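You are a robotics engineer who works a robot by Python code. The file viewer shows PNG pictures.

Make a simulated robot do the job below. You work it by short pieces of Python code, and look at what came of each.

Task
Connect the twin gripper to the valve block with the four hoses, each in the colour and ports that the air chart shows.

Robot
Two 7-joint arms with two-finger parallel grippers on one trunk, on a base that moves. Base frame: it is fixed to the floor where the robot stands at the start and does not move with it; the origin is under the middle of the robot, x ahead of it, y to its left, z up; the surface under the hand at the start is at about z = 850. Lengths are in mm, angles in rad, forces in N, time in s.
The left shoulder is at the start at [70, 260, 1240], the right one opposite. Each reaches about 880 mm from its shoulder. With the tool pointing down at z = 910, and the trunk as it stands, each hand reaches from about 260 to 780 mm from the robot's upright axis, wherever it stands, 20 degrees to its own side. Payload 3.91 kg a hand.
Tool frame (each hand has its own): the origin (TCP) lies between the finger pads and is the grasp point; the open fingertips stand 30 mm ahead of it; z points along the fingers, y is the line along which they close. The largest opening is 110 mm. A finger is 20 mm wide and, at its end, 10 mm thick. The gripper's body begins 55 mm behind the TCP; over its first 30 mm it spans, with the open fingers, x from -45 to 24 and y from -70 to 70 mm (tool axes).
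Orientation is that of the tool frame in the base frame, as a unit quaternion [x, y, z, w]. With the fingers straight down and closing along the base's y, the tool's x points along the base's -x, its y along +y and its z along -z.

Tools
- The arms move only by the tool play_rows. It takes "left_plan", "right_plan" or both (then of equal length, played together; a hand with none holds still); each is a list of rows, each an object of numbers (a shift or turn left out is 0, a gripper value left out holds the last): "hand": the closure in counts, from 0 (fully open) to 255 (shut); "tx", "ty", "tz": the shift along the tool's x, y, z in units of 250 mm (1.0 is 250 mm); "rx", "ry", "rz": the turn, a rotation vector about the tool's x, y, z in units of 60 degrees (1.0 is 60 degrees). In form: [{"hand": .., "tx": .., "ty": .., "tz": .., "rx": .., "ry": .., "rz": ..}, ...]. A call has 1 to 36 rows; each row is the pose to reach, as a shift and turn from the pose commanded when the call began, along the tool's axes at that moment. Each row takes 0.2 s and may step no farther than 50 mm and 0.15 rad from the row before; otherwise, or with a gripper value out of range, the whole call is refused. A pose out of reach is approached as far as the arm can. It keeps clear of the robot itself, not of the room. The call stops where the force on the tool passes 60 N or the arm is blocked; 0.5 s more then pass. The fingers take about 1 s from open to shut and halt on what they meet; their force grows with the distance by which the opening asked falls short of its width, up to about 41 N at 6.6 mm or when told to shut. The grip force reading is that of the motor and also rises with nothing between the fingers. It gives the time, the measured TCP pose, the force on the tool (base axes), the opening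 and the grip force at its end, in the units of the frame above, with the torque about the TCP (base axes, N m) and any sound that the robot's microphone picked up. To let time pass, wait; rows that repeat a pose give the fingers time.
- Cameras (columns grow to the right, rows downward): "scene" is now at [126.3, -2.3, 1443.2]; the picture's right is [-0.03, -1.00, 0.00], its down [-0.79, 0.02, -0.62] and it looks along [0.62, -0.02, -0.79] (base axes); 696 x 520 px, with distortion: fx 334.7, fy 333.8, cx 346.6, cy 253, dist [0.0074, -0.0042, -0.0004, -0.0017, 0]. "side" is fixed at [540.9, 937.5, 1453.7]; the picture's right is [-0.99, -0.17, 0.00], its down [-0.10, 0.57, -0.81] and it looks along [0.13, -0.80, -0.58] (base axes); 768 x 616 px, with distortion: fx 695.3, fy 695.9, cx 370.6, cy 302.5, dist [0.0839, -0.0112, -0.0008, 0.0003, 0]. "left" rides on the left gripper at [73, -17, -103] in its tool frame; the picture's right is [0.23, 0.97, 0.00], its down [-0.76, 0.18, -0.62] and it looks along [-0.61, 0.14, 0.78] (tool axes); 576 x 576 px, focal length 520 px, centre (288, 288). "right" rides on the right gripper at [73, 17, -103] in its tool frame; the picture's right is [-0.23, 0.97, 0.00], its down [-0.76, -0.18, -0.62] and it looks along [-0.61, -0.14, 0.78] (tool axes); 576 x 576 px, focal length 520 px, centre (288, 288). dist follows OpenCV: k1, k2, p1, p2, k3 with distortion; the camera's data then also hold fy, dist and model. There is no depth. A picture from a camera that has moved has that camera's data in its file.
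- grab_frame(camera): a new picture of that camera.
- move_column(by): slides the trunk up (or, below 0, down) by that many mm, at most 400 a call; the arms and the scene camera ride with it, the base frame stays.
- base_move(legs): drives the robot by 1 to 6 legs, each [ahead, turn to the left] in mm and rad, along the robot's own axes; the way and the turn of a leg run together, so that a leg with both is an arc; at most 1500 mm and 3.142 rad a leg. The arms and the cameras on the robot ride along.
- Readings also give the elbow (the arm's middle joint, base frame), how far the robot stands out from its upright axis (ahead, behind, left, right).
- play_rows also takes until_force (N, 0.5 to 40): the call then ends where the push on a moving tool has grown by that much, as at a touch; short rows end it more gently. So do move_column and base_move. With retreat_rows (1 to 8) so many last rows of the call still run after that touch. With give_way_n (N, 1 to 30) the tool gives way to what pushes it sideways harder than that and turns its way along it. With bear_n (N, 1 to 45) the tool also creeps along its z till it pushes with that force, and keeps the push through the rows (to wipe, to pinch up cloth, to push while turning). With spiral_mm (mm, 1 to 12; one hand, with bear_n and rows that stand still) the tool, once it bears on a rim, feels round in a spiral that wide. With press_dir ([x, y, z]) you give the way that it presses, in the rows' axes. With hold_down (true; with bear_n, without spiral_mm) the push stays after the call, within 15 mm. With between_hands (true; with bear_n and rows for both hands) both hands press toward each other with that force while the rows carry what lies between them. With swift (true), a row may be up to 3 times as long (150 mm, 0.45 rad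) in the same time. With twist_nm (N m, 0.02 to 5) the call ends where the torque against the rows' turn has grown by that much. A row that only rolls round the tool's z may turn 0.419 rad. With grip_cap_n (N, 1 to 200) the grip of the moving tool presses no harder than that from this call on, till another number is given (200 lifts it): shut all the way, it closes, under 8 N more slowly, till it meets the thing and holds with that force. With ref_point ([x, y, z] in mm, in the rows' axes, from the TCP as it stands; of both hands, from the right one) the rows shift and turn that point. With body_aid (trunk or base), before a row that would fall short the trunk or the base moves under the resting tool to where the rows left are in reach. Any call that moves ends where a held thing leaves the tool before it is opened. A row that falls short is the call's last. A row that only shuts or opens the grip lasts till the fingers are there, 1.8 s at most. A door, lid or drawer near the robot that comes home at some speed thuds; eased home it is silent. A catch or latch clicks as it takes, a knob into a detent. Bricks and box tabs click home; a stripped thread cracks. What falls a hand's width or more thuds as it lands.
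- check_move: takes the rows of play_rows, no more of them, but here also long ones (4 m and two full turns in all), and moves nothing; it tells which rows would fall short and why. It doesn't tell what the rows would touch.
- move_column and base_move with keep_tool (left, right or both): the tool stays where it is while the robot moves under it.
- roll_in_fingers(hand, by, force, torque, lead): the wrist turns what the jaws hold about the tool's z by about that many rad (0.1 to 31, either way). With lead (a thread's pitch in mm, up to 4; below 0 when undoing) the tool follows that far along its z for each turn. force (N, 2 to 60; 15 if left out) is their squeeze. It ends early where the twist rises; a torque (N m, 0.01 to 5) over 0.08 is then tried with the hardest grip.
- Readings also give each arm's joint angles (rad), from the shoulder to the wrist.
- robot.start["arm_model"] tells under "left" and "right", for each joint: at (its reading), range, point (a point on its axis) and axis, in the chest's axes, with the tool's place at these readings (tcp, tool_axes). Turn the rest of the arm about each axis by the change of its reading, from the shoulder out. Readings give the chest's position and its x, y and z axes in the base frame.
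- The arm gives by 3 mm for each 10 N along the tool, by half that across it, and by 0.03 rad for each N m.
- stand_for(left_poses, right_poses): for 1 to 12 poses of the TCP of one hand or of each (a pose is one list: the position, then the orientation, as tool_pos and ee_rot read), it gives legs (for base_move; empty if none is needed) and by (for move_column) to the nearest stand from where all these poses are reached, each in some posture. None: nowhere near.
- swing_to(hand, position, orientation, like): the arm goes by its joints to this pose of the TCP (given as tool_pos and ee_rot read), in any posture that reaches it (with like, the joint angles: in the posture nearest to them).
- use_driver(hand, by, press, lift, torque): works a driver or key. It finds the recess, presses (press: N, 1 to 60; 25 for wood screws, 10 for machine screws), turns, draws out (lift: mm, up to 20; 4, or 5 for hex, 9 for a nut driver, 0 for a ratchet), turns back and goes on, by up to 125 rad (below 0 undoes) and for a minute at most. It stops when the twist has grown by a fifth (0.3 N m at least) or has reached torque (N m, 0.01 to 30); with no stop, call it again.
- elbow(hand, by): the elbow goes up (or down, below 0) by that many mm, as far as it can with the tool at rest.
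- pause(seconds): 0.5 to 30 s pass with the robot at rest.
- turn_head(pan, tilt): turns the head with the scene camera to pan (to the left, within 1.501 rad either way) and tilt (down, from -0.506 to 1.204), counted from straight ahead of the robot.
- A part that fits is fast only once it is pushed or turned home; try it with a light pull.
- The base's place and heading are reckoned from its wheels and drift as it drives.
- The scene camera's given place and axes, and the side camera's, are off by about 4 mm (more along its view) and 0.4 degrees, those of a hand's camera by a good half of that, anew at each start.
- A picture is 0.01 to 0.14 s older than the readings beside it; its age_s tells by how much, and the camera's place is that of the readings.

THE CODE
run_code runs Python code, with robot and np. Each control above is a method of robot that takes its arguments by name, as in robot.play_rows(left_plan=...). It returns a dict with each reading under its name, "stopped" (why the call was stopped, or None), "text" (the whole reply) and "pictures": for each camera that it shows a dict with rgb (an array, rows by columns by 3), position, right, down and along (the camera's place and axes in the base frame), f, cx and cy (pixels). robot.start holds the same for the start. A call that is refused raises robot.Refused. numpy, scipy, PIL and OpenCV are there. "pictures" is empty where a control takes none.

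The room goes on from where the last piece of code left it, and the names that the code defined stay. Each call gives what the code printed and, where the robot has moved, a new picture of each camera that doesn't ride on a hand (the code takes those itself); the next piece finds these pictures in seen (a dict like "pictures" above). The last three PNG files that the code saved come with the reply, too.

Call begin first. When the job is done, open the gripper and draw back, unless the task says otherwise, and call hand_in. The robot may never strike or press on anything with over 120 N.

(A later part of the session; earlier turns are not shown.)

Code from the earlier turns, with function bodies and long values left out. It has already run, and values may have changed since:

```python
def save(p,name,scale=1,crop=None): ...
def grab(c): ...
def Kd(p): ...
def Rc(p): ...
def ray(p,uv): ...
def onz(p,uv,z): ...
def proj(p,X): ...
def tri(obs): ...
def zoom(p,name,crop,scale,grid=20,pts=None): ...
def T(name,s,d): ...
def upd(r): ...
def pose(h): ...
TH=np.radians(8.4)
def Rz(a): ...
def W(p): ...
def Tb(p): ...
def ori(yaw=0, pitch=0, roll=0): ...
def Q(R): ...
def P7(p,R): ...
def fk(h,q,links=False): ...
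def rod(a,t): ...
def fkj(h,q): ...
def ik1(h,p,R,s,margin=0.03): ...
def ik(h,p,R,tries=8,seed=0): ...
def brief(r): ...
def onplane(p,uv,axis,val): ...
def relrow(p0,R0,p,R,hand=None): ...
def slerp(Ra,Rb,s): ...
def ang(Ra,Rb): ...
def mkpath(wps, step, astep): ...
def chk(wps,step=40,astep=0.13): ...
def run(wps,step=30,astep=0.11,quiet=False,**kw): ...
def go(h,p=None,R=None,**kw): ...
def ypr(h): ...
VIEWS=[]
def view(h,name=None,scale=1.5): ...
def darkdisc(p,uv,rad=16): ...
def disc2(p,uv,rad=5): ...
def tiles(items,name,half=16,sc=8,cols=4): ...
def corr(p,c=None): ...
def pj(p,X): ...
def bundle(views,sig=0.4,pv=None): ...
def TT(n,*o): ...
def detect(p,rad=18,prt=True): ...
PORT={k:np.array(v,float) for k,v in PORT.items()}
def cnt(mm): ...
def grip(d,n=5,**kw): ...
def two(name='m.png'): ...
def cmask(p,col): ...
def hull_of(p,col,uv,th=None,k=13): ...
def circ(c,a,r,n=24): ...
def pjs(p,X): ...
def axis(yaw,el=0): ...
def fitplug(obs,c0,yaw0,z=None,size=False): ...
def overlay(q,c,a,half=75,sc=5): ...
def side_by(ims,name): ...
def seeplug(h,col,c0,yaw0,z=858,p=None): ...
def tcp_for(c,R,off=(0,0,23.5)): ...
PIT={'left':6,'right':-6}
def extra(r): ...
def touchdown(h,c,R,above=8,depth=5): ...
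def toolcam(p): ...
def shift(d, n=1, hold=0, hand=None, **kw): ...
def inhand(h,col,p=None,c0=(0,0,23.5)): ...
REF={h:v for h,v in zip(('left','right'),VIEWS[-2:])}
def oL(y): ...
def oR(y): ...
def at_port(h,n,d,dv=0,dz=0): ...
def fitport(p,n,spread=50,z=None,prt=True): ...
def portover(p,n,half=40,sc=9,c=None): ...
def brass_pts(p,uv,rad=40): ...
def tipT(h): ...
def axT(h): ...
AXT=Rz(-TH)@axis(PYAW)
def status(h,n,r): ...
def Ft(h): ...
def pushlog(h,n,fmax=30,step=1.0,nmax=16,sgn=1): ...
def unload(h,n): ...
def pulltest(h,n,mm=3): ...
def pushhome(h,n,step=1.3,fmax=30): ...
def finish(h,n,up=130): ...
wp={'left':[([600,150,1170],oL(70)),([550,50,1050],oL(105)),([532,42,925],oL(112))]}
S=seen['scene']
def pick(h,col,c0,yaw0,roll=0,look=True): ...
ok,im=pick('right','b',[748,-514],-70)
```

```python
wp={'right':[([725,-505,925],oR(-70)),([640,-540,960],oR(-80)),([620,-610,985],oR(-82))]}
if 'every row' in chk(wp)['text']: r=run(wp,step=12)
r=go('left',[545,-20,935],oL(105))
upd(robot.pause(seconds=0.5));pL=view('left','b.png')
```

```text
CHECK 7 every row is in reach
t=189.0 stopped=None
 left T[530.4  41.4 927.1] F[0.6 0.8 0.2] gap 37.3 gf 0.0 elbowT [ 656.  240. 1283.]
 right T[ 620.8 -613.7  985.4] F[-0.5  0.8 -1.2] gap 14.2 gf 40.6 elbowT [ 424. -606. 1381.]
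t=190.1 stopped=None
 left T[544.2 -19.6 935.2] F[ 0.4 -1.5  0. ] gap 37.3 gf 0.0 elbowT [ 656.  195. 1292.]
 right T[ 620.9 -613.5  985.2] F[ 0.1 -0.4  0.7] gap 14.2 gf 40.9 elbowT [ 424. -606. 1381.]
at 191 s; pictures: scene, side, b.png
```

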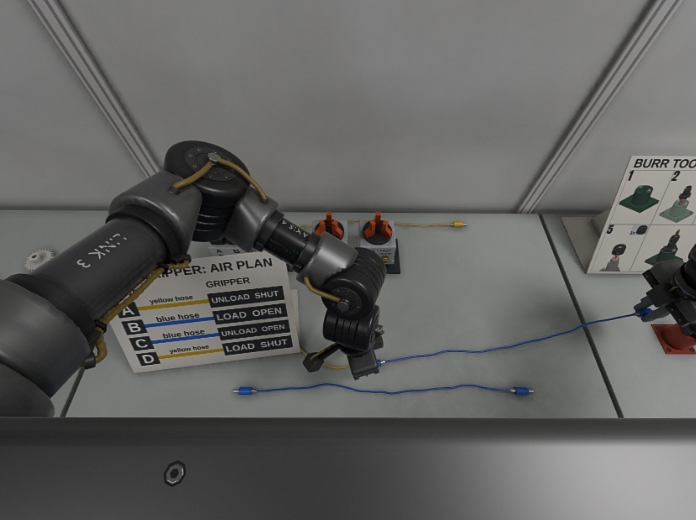

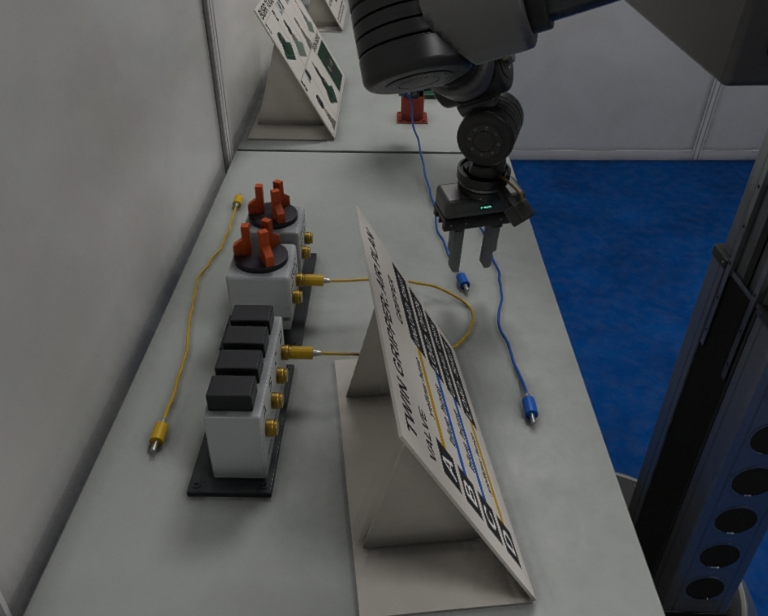

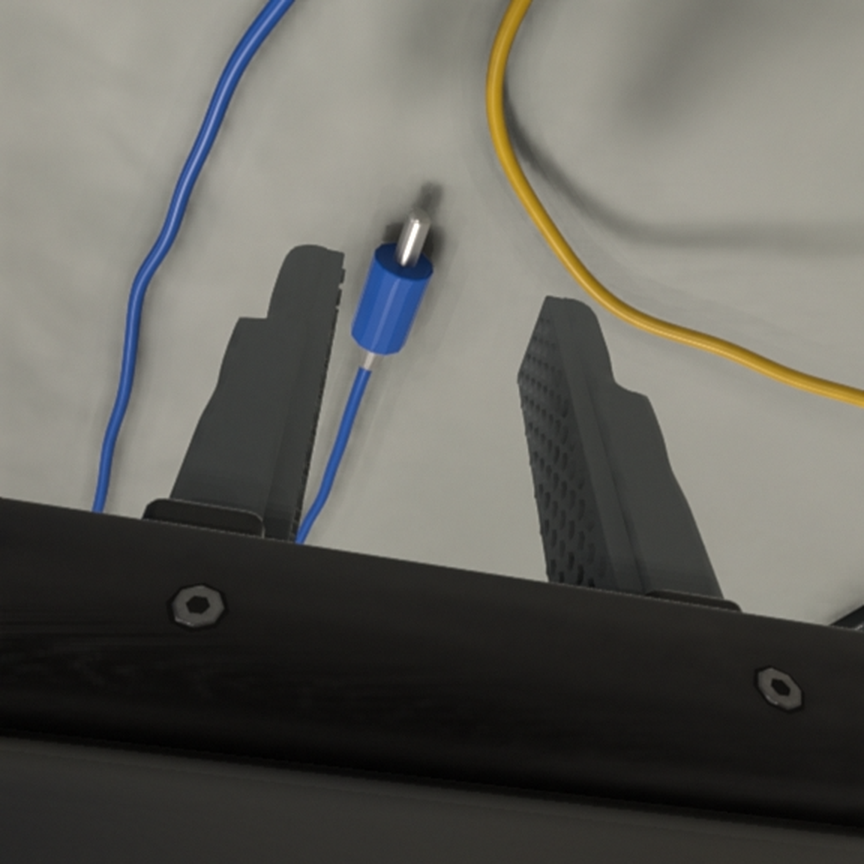

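```python
r=go('right',[620,-590,975],oR(-82),step=10)
c0=Tb(onz(corr(pL),(262,200),857.5));print(c0)
ok,im=pick('left','b',c0,108);im.save('a.png');print(ok);save(REF['left'],'b.png',1.5)
```

```text
t=191.7 stopped=None
 left T[544.3 -19.9 935. ] F[ 0.1 -0.3  0.7] gap 37.3 gf 0.1 elbowT [ 656.  195. 1292.]
 right T[ 620.8 -588.9  974.7] F[ 0.5  0.1 -0.2] gap 14.2 gf 40.3 elbowT [ 429. -602. 1373.]
[548.433 -54.057 857.5  ]
plug [546.11 -41.53 857.5  103.56   7.55  25.2 ] rms 0.29
plug [546.05 -40.47 857.5  103.6    7.55  25.2 ] rms 0.31
!! stopped in row 8 (left hand): the force on the tool changed by as much as was asked; the commanded pose now lies on the row's line, as far along as the tool got err 5.7 ["left joints allow a turn about the tool's z of: [5.236, -1.396]", 'trunk travel left (down, up): [-930.0, 10.0]', "stopped in row 8 (left hand): the force on the tool changed by as much as was asked; the commanded pose now lies on the row's line, as far along as the tool got"]
t=195.9 stopped=stopped in row 8 (left hand): the force on the tool changed by as much as was asked; the commanded pose now lies on the row's line, as far along as the tool got
 left T[547.2 -38.9 881.2] F[ 0.5 -0.9 -0.3] gap 37.3 gf 0.1 elbowT [ 628.  179. 1255.]
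 right T[ 619.7 -590.1  974.9] F[-0.2  0.5 -0.1] gap 14.2 gf 41.3 elbowT [ 434. -603. 1376.]
touch z 881.2
left in hand [ 0.5  -0.66 21.91 -5.17 -0.14] rms 0.62 tip [26.5 -0.7 19.6]
t=197.2 stopped=None
 left T[545.9 -39.7 880.7] F[ 0.3 -0.1  0. ] gap 22.4 gf 0.1 elbowT [ 632.  181. 1254.]
 right T[ 619.5 -589.9  975.2] F[0.1 0.3 0.2] gap 14.2 gf 40.7 elbowT [ 434. -603. 1380.]
t=198.2 stopped=None
 left T[546.4 -40.1 881.9] F[ 0.9 -0.5 -0.1] gap 14.2 gf 40.8 elbowT [ 632.  181. 1254.]
 right T[ 619.6 -589.8  975.2] F[ 0.1 -0.8 -0.7] gap 14.2 gf 40.8 elbowT [ 434. -603. 1380.]
left in hand [ 0.79  1.35 23.1  -5.92 -2.01] rms 1.84 tip [26.7  0.4 20.4]
True
at 198 s; pictures: scene, side, a.png, b.png
```

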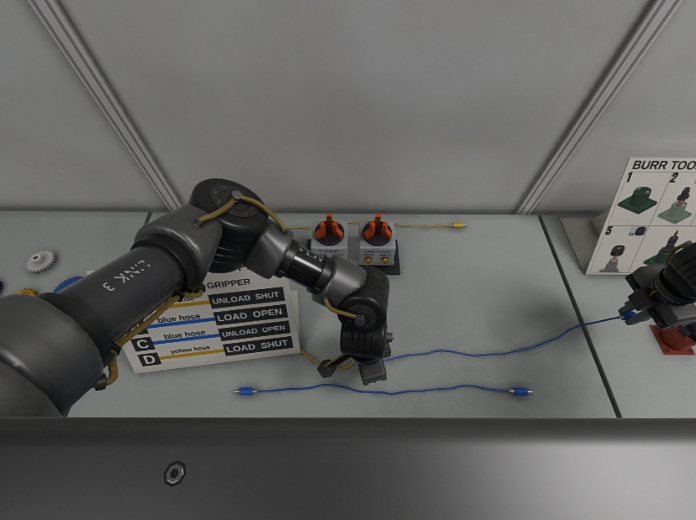

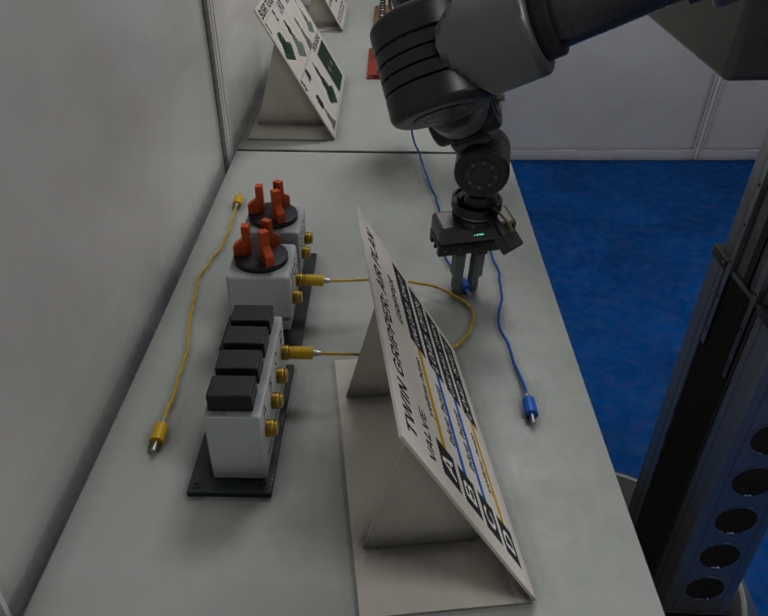

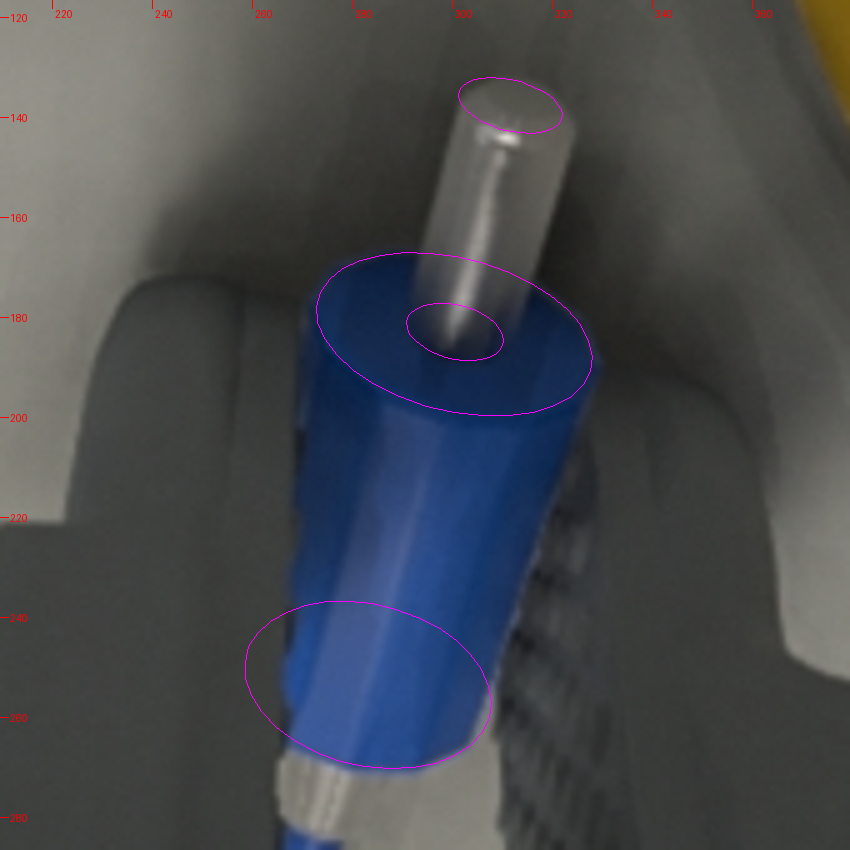

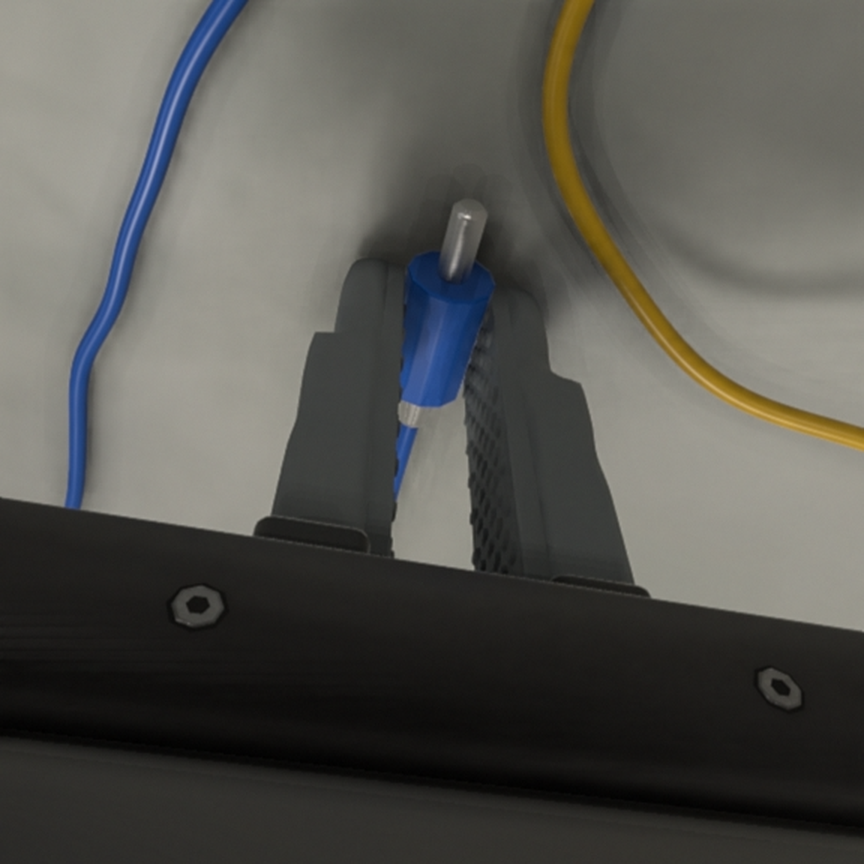

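```python
TIP={'left':np.array([27.3,0,21.0]),'right':np.array([27.2,0,26.3])}
pre,Rp=at_port('left','V3',-7);print(pre)
wp={'left':[([546,-42,940],oL(103)),([580,-10,1040],oL(80)),([700,30,1050],oL(30)),([750,70,1045],oL(0)),([755,pre[1],1030],Rp)],
    'right':[([620,-585,1000],oR(-82)),([620,-550,1040],oR(-75)),([670,-480,1040],oR(-55)),([700,-400,1030],oR(-50)),([720,-260,1020],oR(-50))]}
if 'every row' in chk(wp)['text']:
    r=run({h:wp[h][:1] for h in wp},step=12)
    if not r['bad']: r=run({h:wp[h][1:] for h in wp},step=20,astep=0.09)
upd(robot.pause(seconds=0.5))
pL,pR=two();fitport(pL,'V3');fitport(pL,'V2')
```

```text
[751.647 229.89  935.739]
CHECK 23 every row is in reach
t=199.6 stopped=None
 left T[548.  -42.6 940.6] F[-0.3 -0.1 -0.2] gap 14.2 gf 40.5 elbowT [ 646.  178. 1288.]
 right T[ 620.  -582.6 1001.2] F[ 0.1 -0.   0. ] gap 14.2 gf 40.6 elbowT [ 425. -604. 1391.]
t=206.6 stopped=None
 left T[ 755.4  228.  1030.2] F[ 0.  -0.5 -1.1] gap 14.2 gf 41.0 elbowT [ 664.  386. 1428.]
 right T[ 721.8 -262.9 1020. ] F[ 0.  -0.6  0.1] gap 14.2 gf 40.6 elbowT [ 622. -441. 1372.]
V3 at [782.8 227.8 912. ] rms 0.42 tool [ 40.3   0.7 114. ]
no port
at 207 s; pictures: scene, side, m.png
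```

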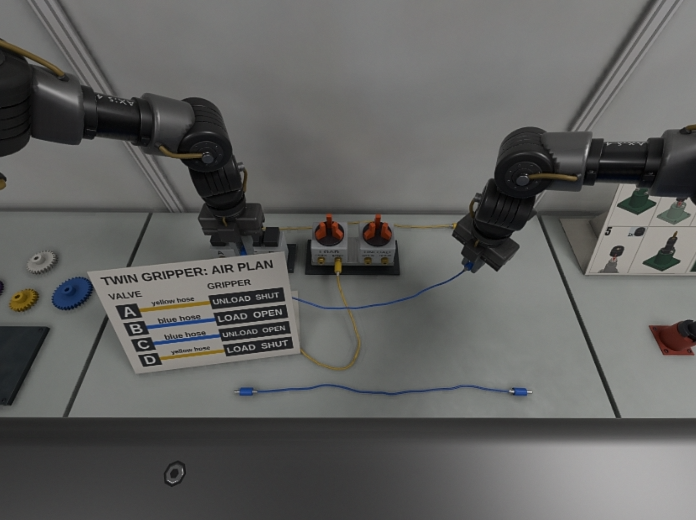

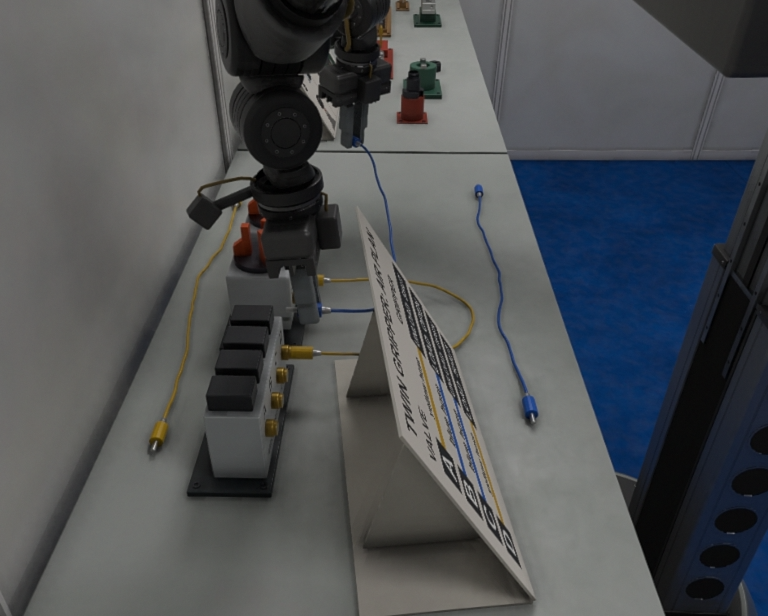

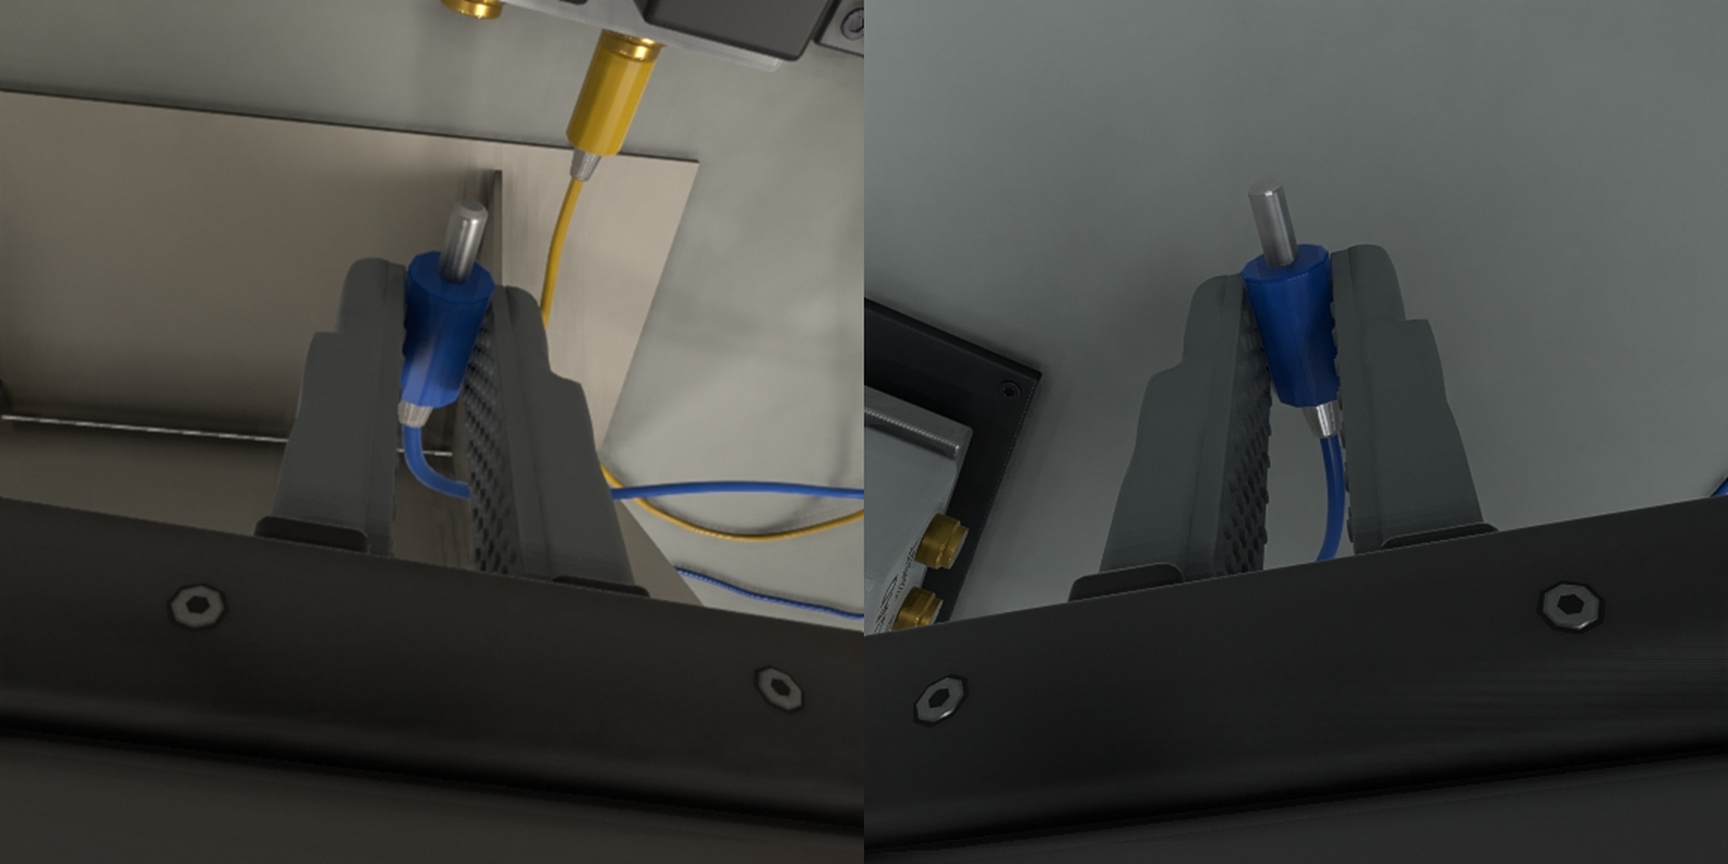

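```python
r=run({'left':[([pre[0]+3,pre[1],985],Rp)],'right':[([720,-255,1000],oR(-50))]},step=6,until_force=5)
upd(robot.pause(seconds=0.5));p=view('left');fitport(p,'V3');fitport(p,'V2')
if not r['bad']:
    r=run({'left':[(pre+[1,0,0],Rp)],'right':[([720,-245,985],oR(-50))]},step=5,until_force=5)
upd(robot.pause(seconds=0.5));print(tipT('left')-PORT['V3'],axT('left'))
D=grab('side');zoom(D,'a.png',(260,330,380,420),8,grid=10);p=view('left','b.png')
```

```text
t=209.3 stopped=None
 left T[752.6 230.7 986. ] F[-0.  -0.1  0.9] gap 14.2 gf 41.3 elbowT [ 668.  376. 1394.]
 right T[ 719.5 -255.2 1000.7] F[-0.2  0.7 -0.4] gap 14.2 gf 40.6 elbowT [ 624. -435. 1359.]
V3 at [784.1 228.8 912. ] rms 0.38 tool [38.4  1.8 68.7]
V2 at [784.6 270.7 912. ] rms 0.39 tool [ 38.4 -40.1  68.9]
t=212.5 stopped=None
 left T[752.3 229.5 933.8] F[-0.5 -0.1 -0.3] gap 14.2 gf 40.8 elbowT [ 663.  375. 1346.]
 right T[ 720.2 -243.5  984.6] F[ 0.5 -0.4 -0.3] gap 14.2 gf 41.2 elbowT [ 625. -423. 1346.]
[-6.344 -0.399 -1.84 ] [-0.68 -0.  ]
at 213 s; pictures: scene, side, a.png, b.png
```

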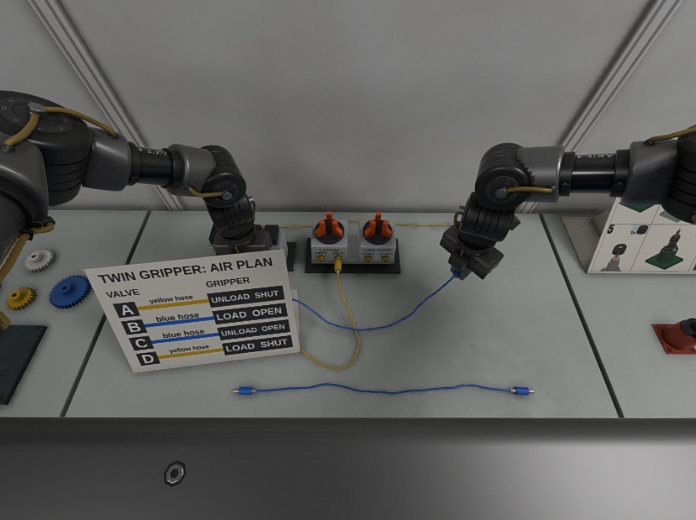

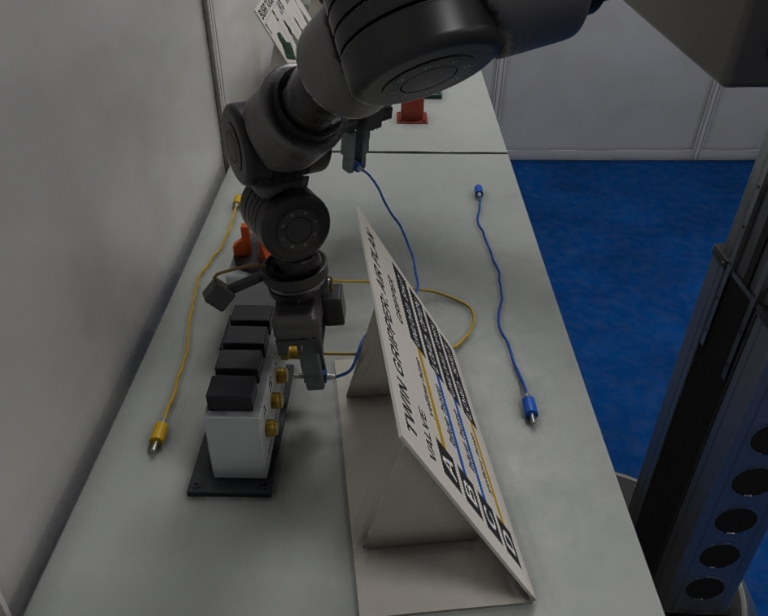

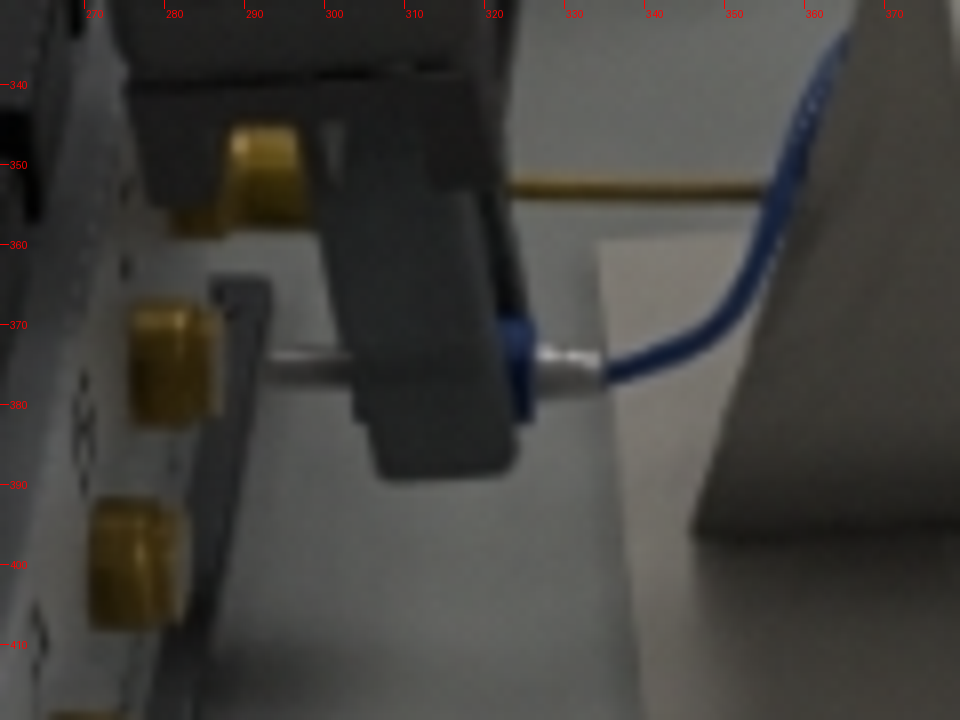

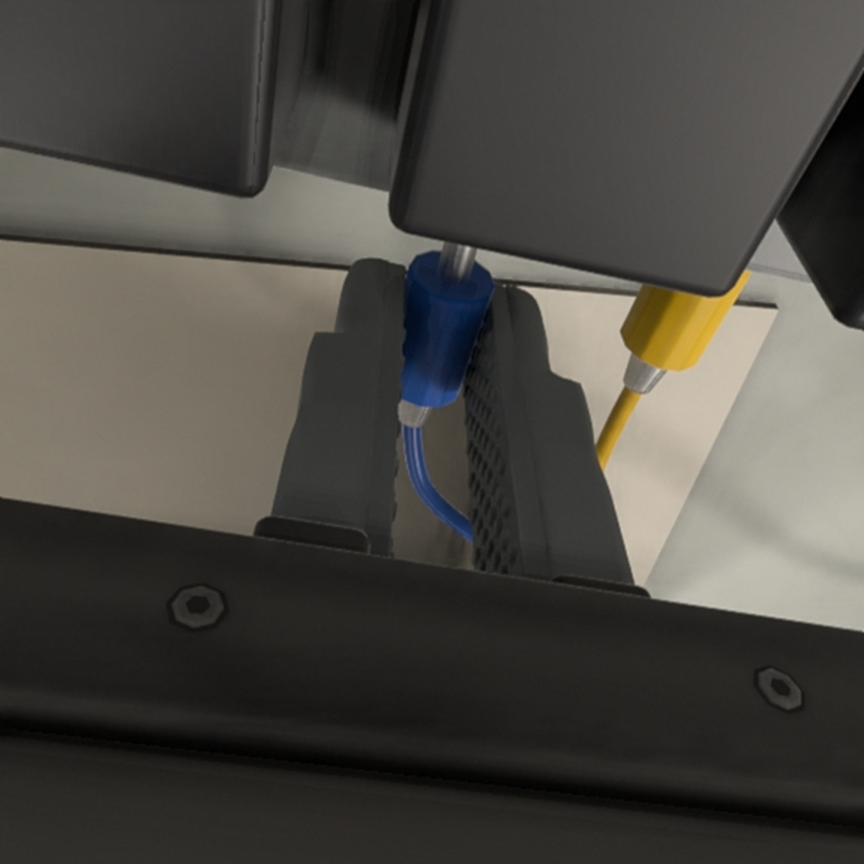

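```python
def insert(h,n,trim=(0,0,0),adv=17):
    if np.any(trim): shift({h:list(trim)})
    r=shift({h:AXT*adv},n=adv,until_force=4);status(h,n,r)
    if (tipT(h)-PORT[n])[0]>2.5: return pushhome(h,n)
    print('not entered');return False
snap=insert('left','V3',(0,-0.5,0.5));print(snap)
D=grab('side');zoom(D,'a.png',(260,330,380,420),8,grid=10)
```

```text
tip-port [ 6.3  0.1 -1. ] F [ 1.2  0.4 -0.4] Tq [-0.01 -0.02  0.03] gap 14.2 [-0.69  0.12]
["stopped in row 13 (left hand): the force on the tool changed by as much as was asked; the commanded pose now lies on the row's line, as far along as the tool got"]
0 [ 6.4 -0.  -0.9] [ 0.8  0.1 -1.7] [] 
1 [ 6.4 -0.  -1. ] [-1.3  0.5  0.9] [] 
2 [ 6.7 -0.8 -0.9] [-2.6 -0.7  0.4] [] 
3 [ 6.9 -0.8 -0.9] [-4.9 -0.1  0.5] [] 
4 [ 8.7 -0.4  0.2] [-5.8 -0.4 -0.3] [] 
5 [ 8.1 -0.2  1.3] [-7.3 -0.1  0.1] [] 
6 [ 8.3 -0.3  1.3] [-7.4 -0.9  1.3] [] 
7 [ 9.6  0.7 -0.2] [-9.8 -0.5  0.6] [] 
8 [10.  -1.  -0.4] [-11.1   0.7   2. ] [] 
9 [12.8  1.2  0.9] [-9.9  0.2  1. ] [] 
10 [13.6 -0.2  0.5] [-9.5  0.2  1.7] ['heard: snap'] 
11 [13.9 -0.2  0.5] [-11.3   0.6  -0.8] [] 
12 [13.9 -0.2  0.4] [-13.1  -0.4   2.2] [] 
13 [13.9 -0.2  0.4] [-15.5   0.9   1.7] [] 
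14 [13.9 -0.2  0.4] [-19.7   1.4   1.7] [] 
True
at 225 s; pictures: scene, side, a.png
```

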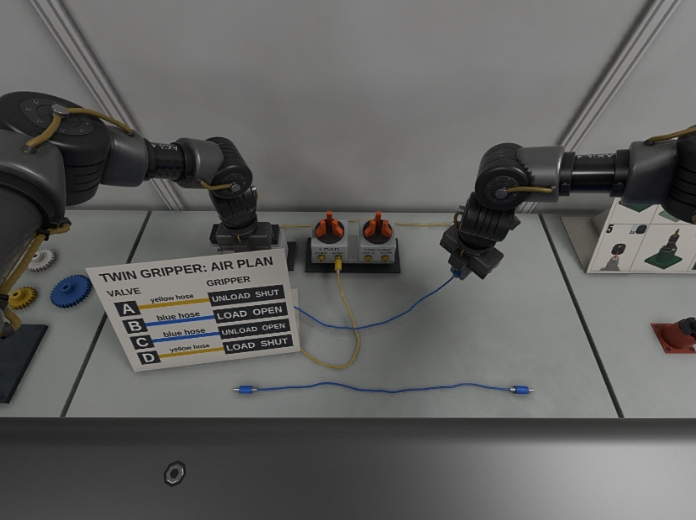

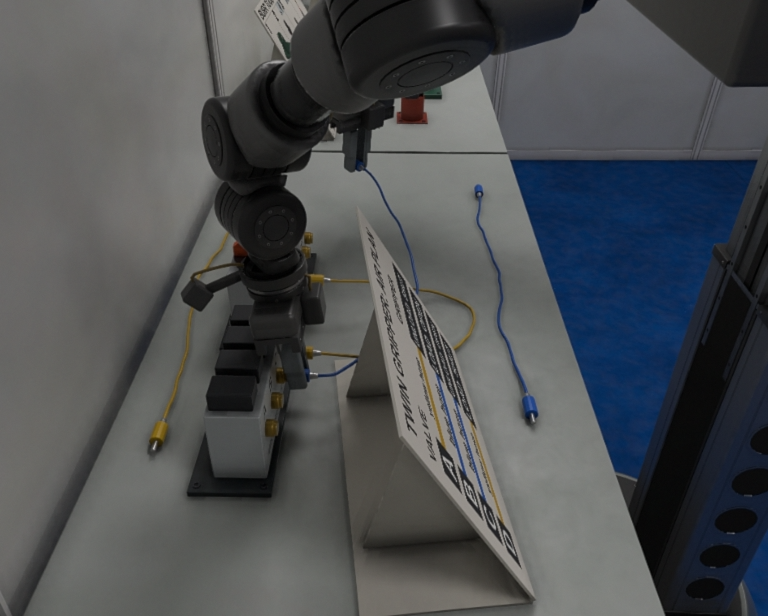

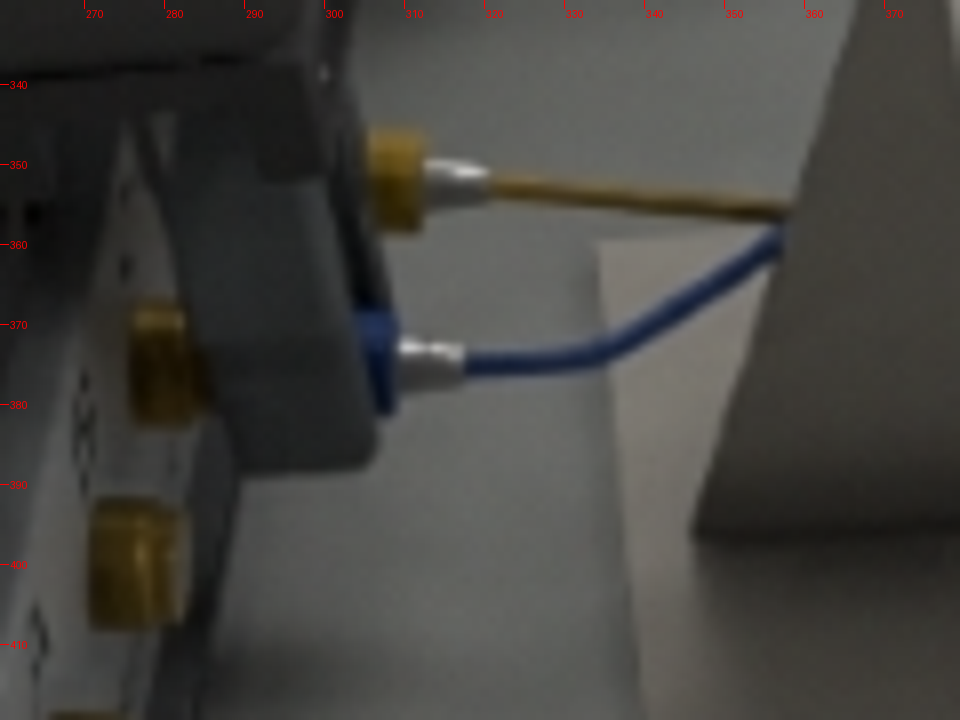

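```python
ok=finish('left','V3');p=view('left','a.png')
if ok:
    wp={'left':[([770,240,1160],oL(0)),([620,330,1180],oL(30))]}
    if 'every row' in chk(wp)['text']: r=run(wp)
    pre,Rp=at_port('right','UO',-8);print(pre)
    wp={'right':[([738,-190,980],oR(0)),([740,-100,980],oR(25)),([pre[0],pre[1],985],Rp)]}
    if 'every row' in chk(wp)['text']: r=run(wp,step=16,astep=0.09)
    upd(robot.pause(seconds=0.5))
    p=view('right','b.png');fitport(p,'UO');fitport(p,'US')
```

```text
unloaded [14.  -0.2  0.5] [ 0.7 -0.7 -2.1]
[]
pull: moved [-0.1  0.1  0.1] F [ 6.  -1.6 -2.4]
holds True
unloaded [13.8 -0.1  0.6] [-0.3  0.3  0.6]
t=233.0 stopped=None
 left T[772.6 229.7 936.1] F[0.7 0.1 0. ] gap 28.2 gf 0.0 elbowT [ 667.  359. 1344.]
 right T[ 718.7 -243.3  985. ] F[-0.7  0.4 -0.7] gap 14.2 gf 40.7 elbowT [ 628. -418. 1344.]
t=236.1 stopped=None
 left T[ 769.1  231.  1066.9] F[0.4 0.  0.4] gap 28.2 gf 0.1 elbowT [ 661.  395. 1441.]
 right T[ 718.7 -243.3  984.9] F[-0.4 -0.5 -0.7] gap 14.2 gf 40.9 elbowT [ 628. -422. 1347.]
CHECK 8 every row is in reach
t=238.6 stopped=None
 left T[ 619.8  331.9 1179.4] F[ 0.4 -0.2  0.6] gap 28.2 gf 0.0 elbowT [ 548.  553. 1507.]
 right T[ 718.7 -242.4  986.9] F[ 0.3  1.5 -0.5] gap 14.2 gf 41.3 elbowT [ 628. -422. 1347.]
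[741.903 -46.238 935.113]
CHECK 15 every row is in reach
t=243.5 stopped=None
 left T[ 620.7  330.7 1179.4] F[-0.1 -0.2 -0.6] gap 28.2 gf 0.0 elbowT [ 544.  548. 1501.]
 right T[743.  -48.5 982.8] F[ 0.6 -0.4  0.1] gap 14.2 gf 40.8 elbowT [ 668. -259. 1341.]
UO at [781.7 -47.4 911.8] rms 0.59 tool [30.9 -0.4 75.5]
US at [781.3 -89.3 911.8] rms 0.56 tool [30.8 41.5 75.3]
at 244 s; pictures: scene, side, a.png, b.png
```

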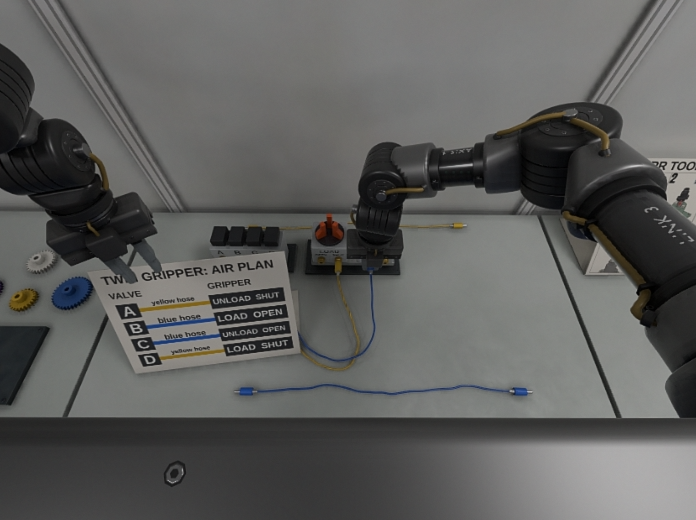

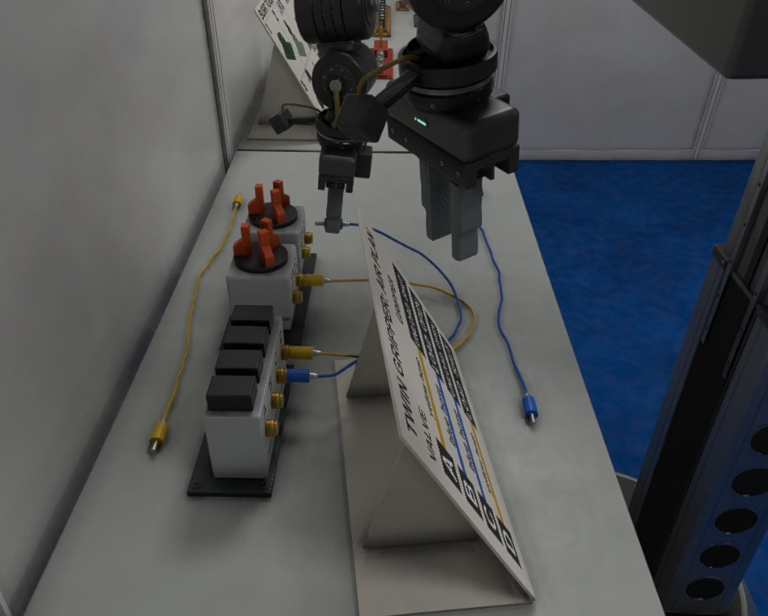

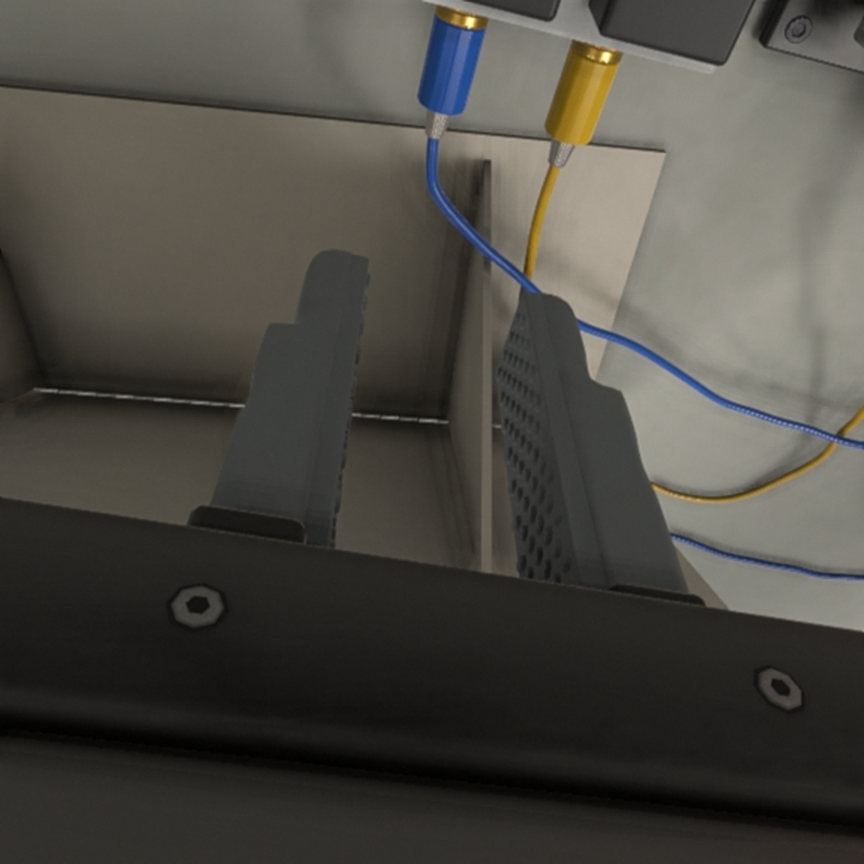

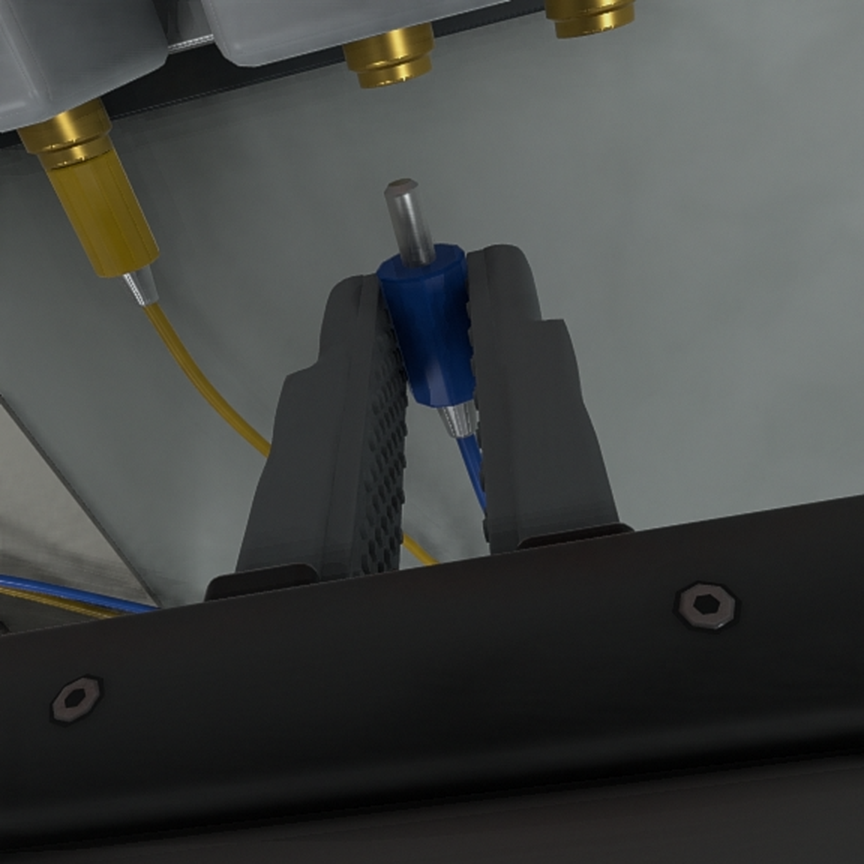

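```python
PORT['UO'][0]+=0.8;PORT['US'][0]+=0.8
r=shift({'right':[0,0.5,-48.5]},n=10,until_force=5);status('right','UO',r)
upd(robot.pause(seconds=0.5))
p=view('right');fitport(p,'UO')
D=grab('side');zoom(D,'a.png',(280,215,380,295),10,grid=10)
```

```text
tip-port [-8.6  0.4 -1. ] F [ 0.5 -0.7 -0.8] Tq [-0.05  0.03  0.01] gap 14.2 [-0.24 -0.13]
[]
no port
at 247 s; pictures: scene, side, a.png
```

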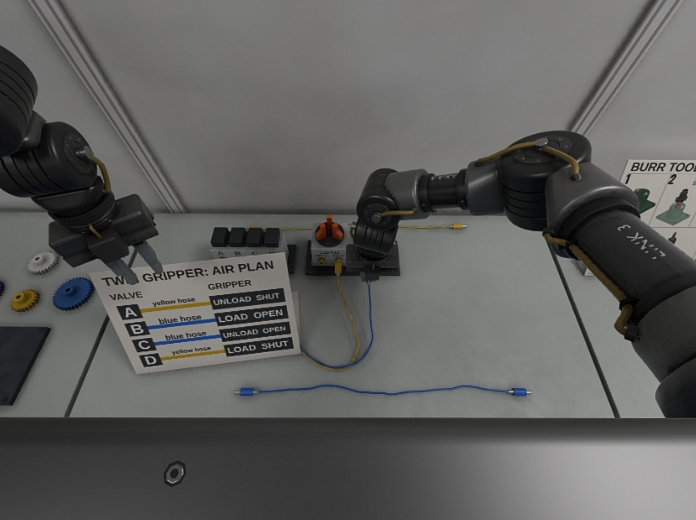

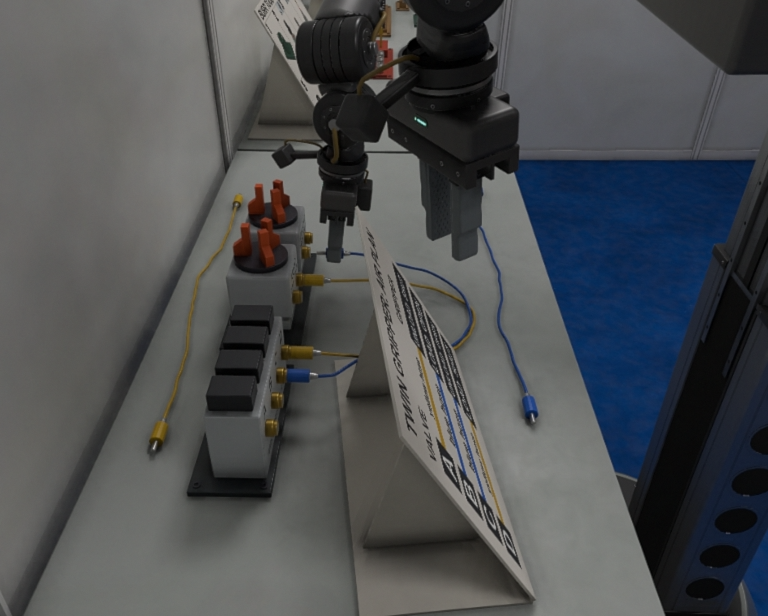

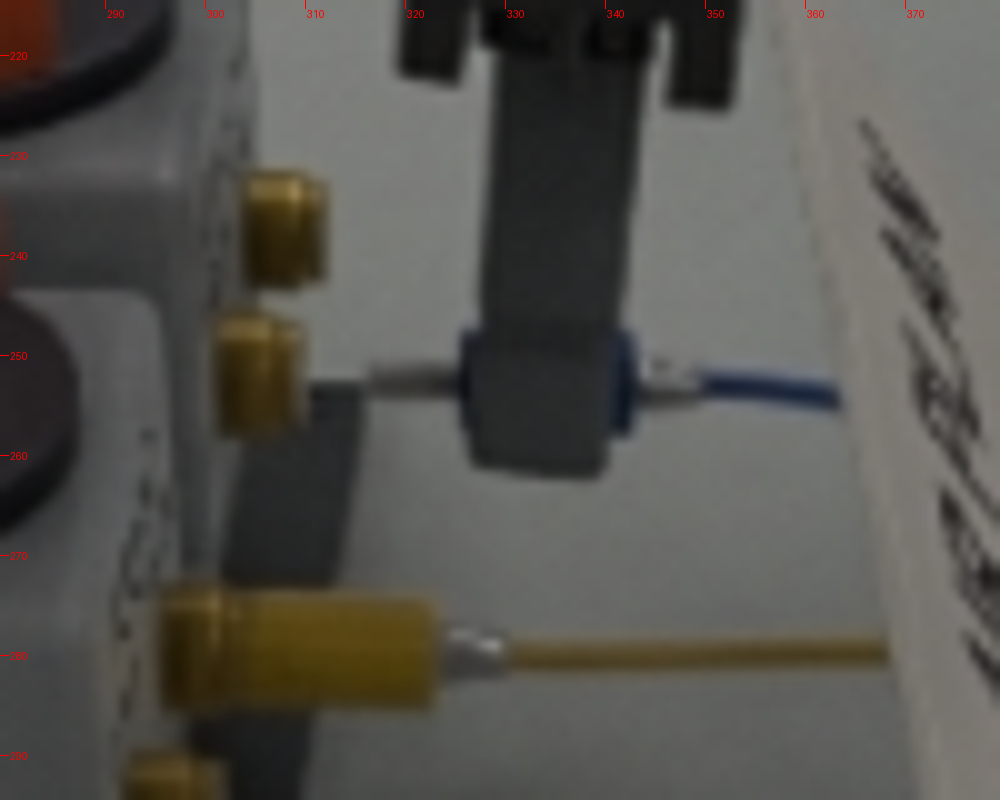

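```python
save(p,'b.png',1.5)
snap=insert('right','UO',(0,-0.2,0.7),adv=18);print(snap)
if snap: ok=finish('right','UO')
p=view('right','a.png')
```

```text
tip-port [1.8 1.1 1.3] F [ 0.8 -0.  -1. ] Tq [0.03 0.02 0.01] gap 14.2 [-0.24 -0.13]
["stopped in row 14 (right hand): the force on the tool changed by as much as was asked; the commanded pose now lies on the row's line, as far along as the tool got"]
not entered
False
at 251 s; pictures: scene, side, b.png, a.png
```

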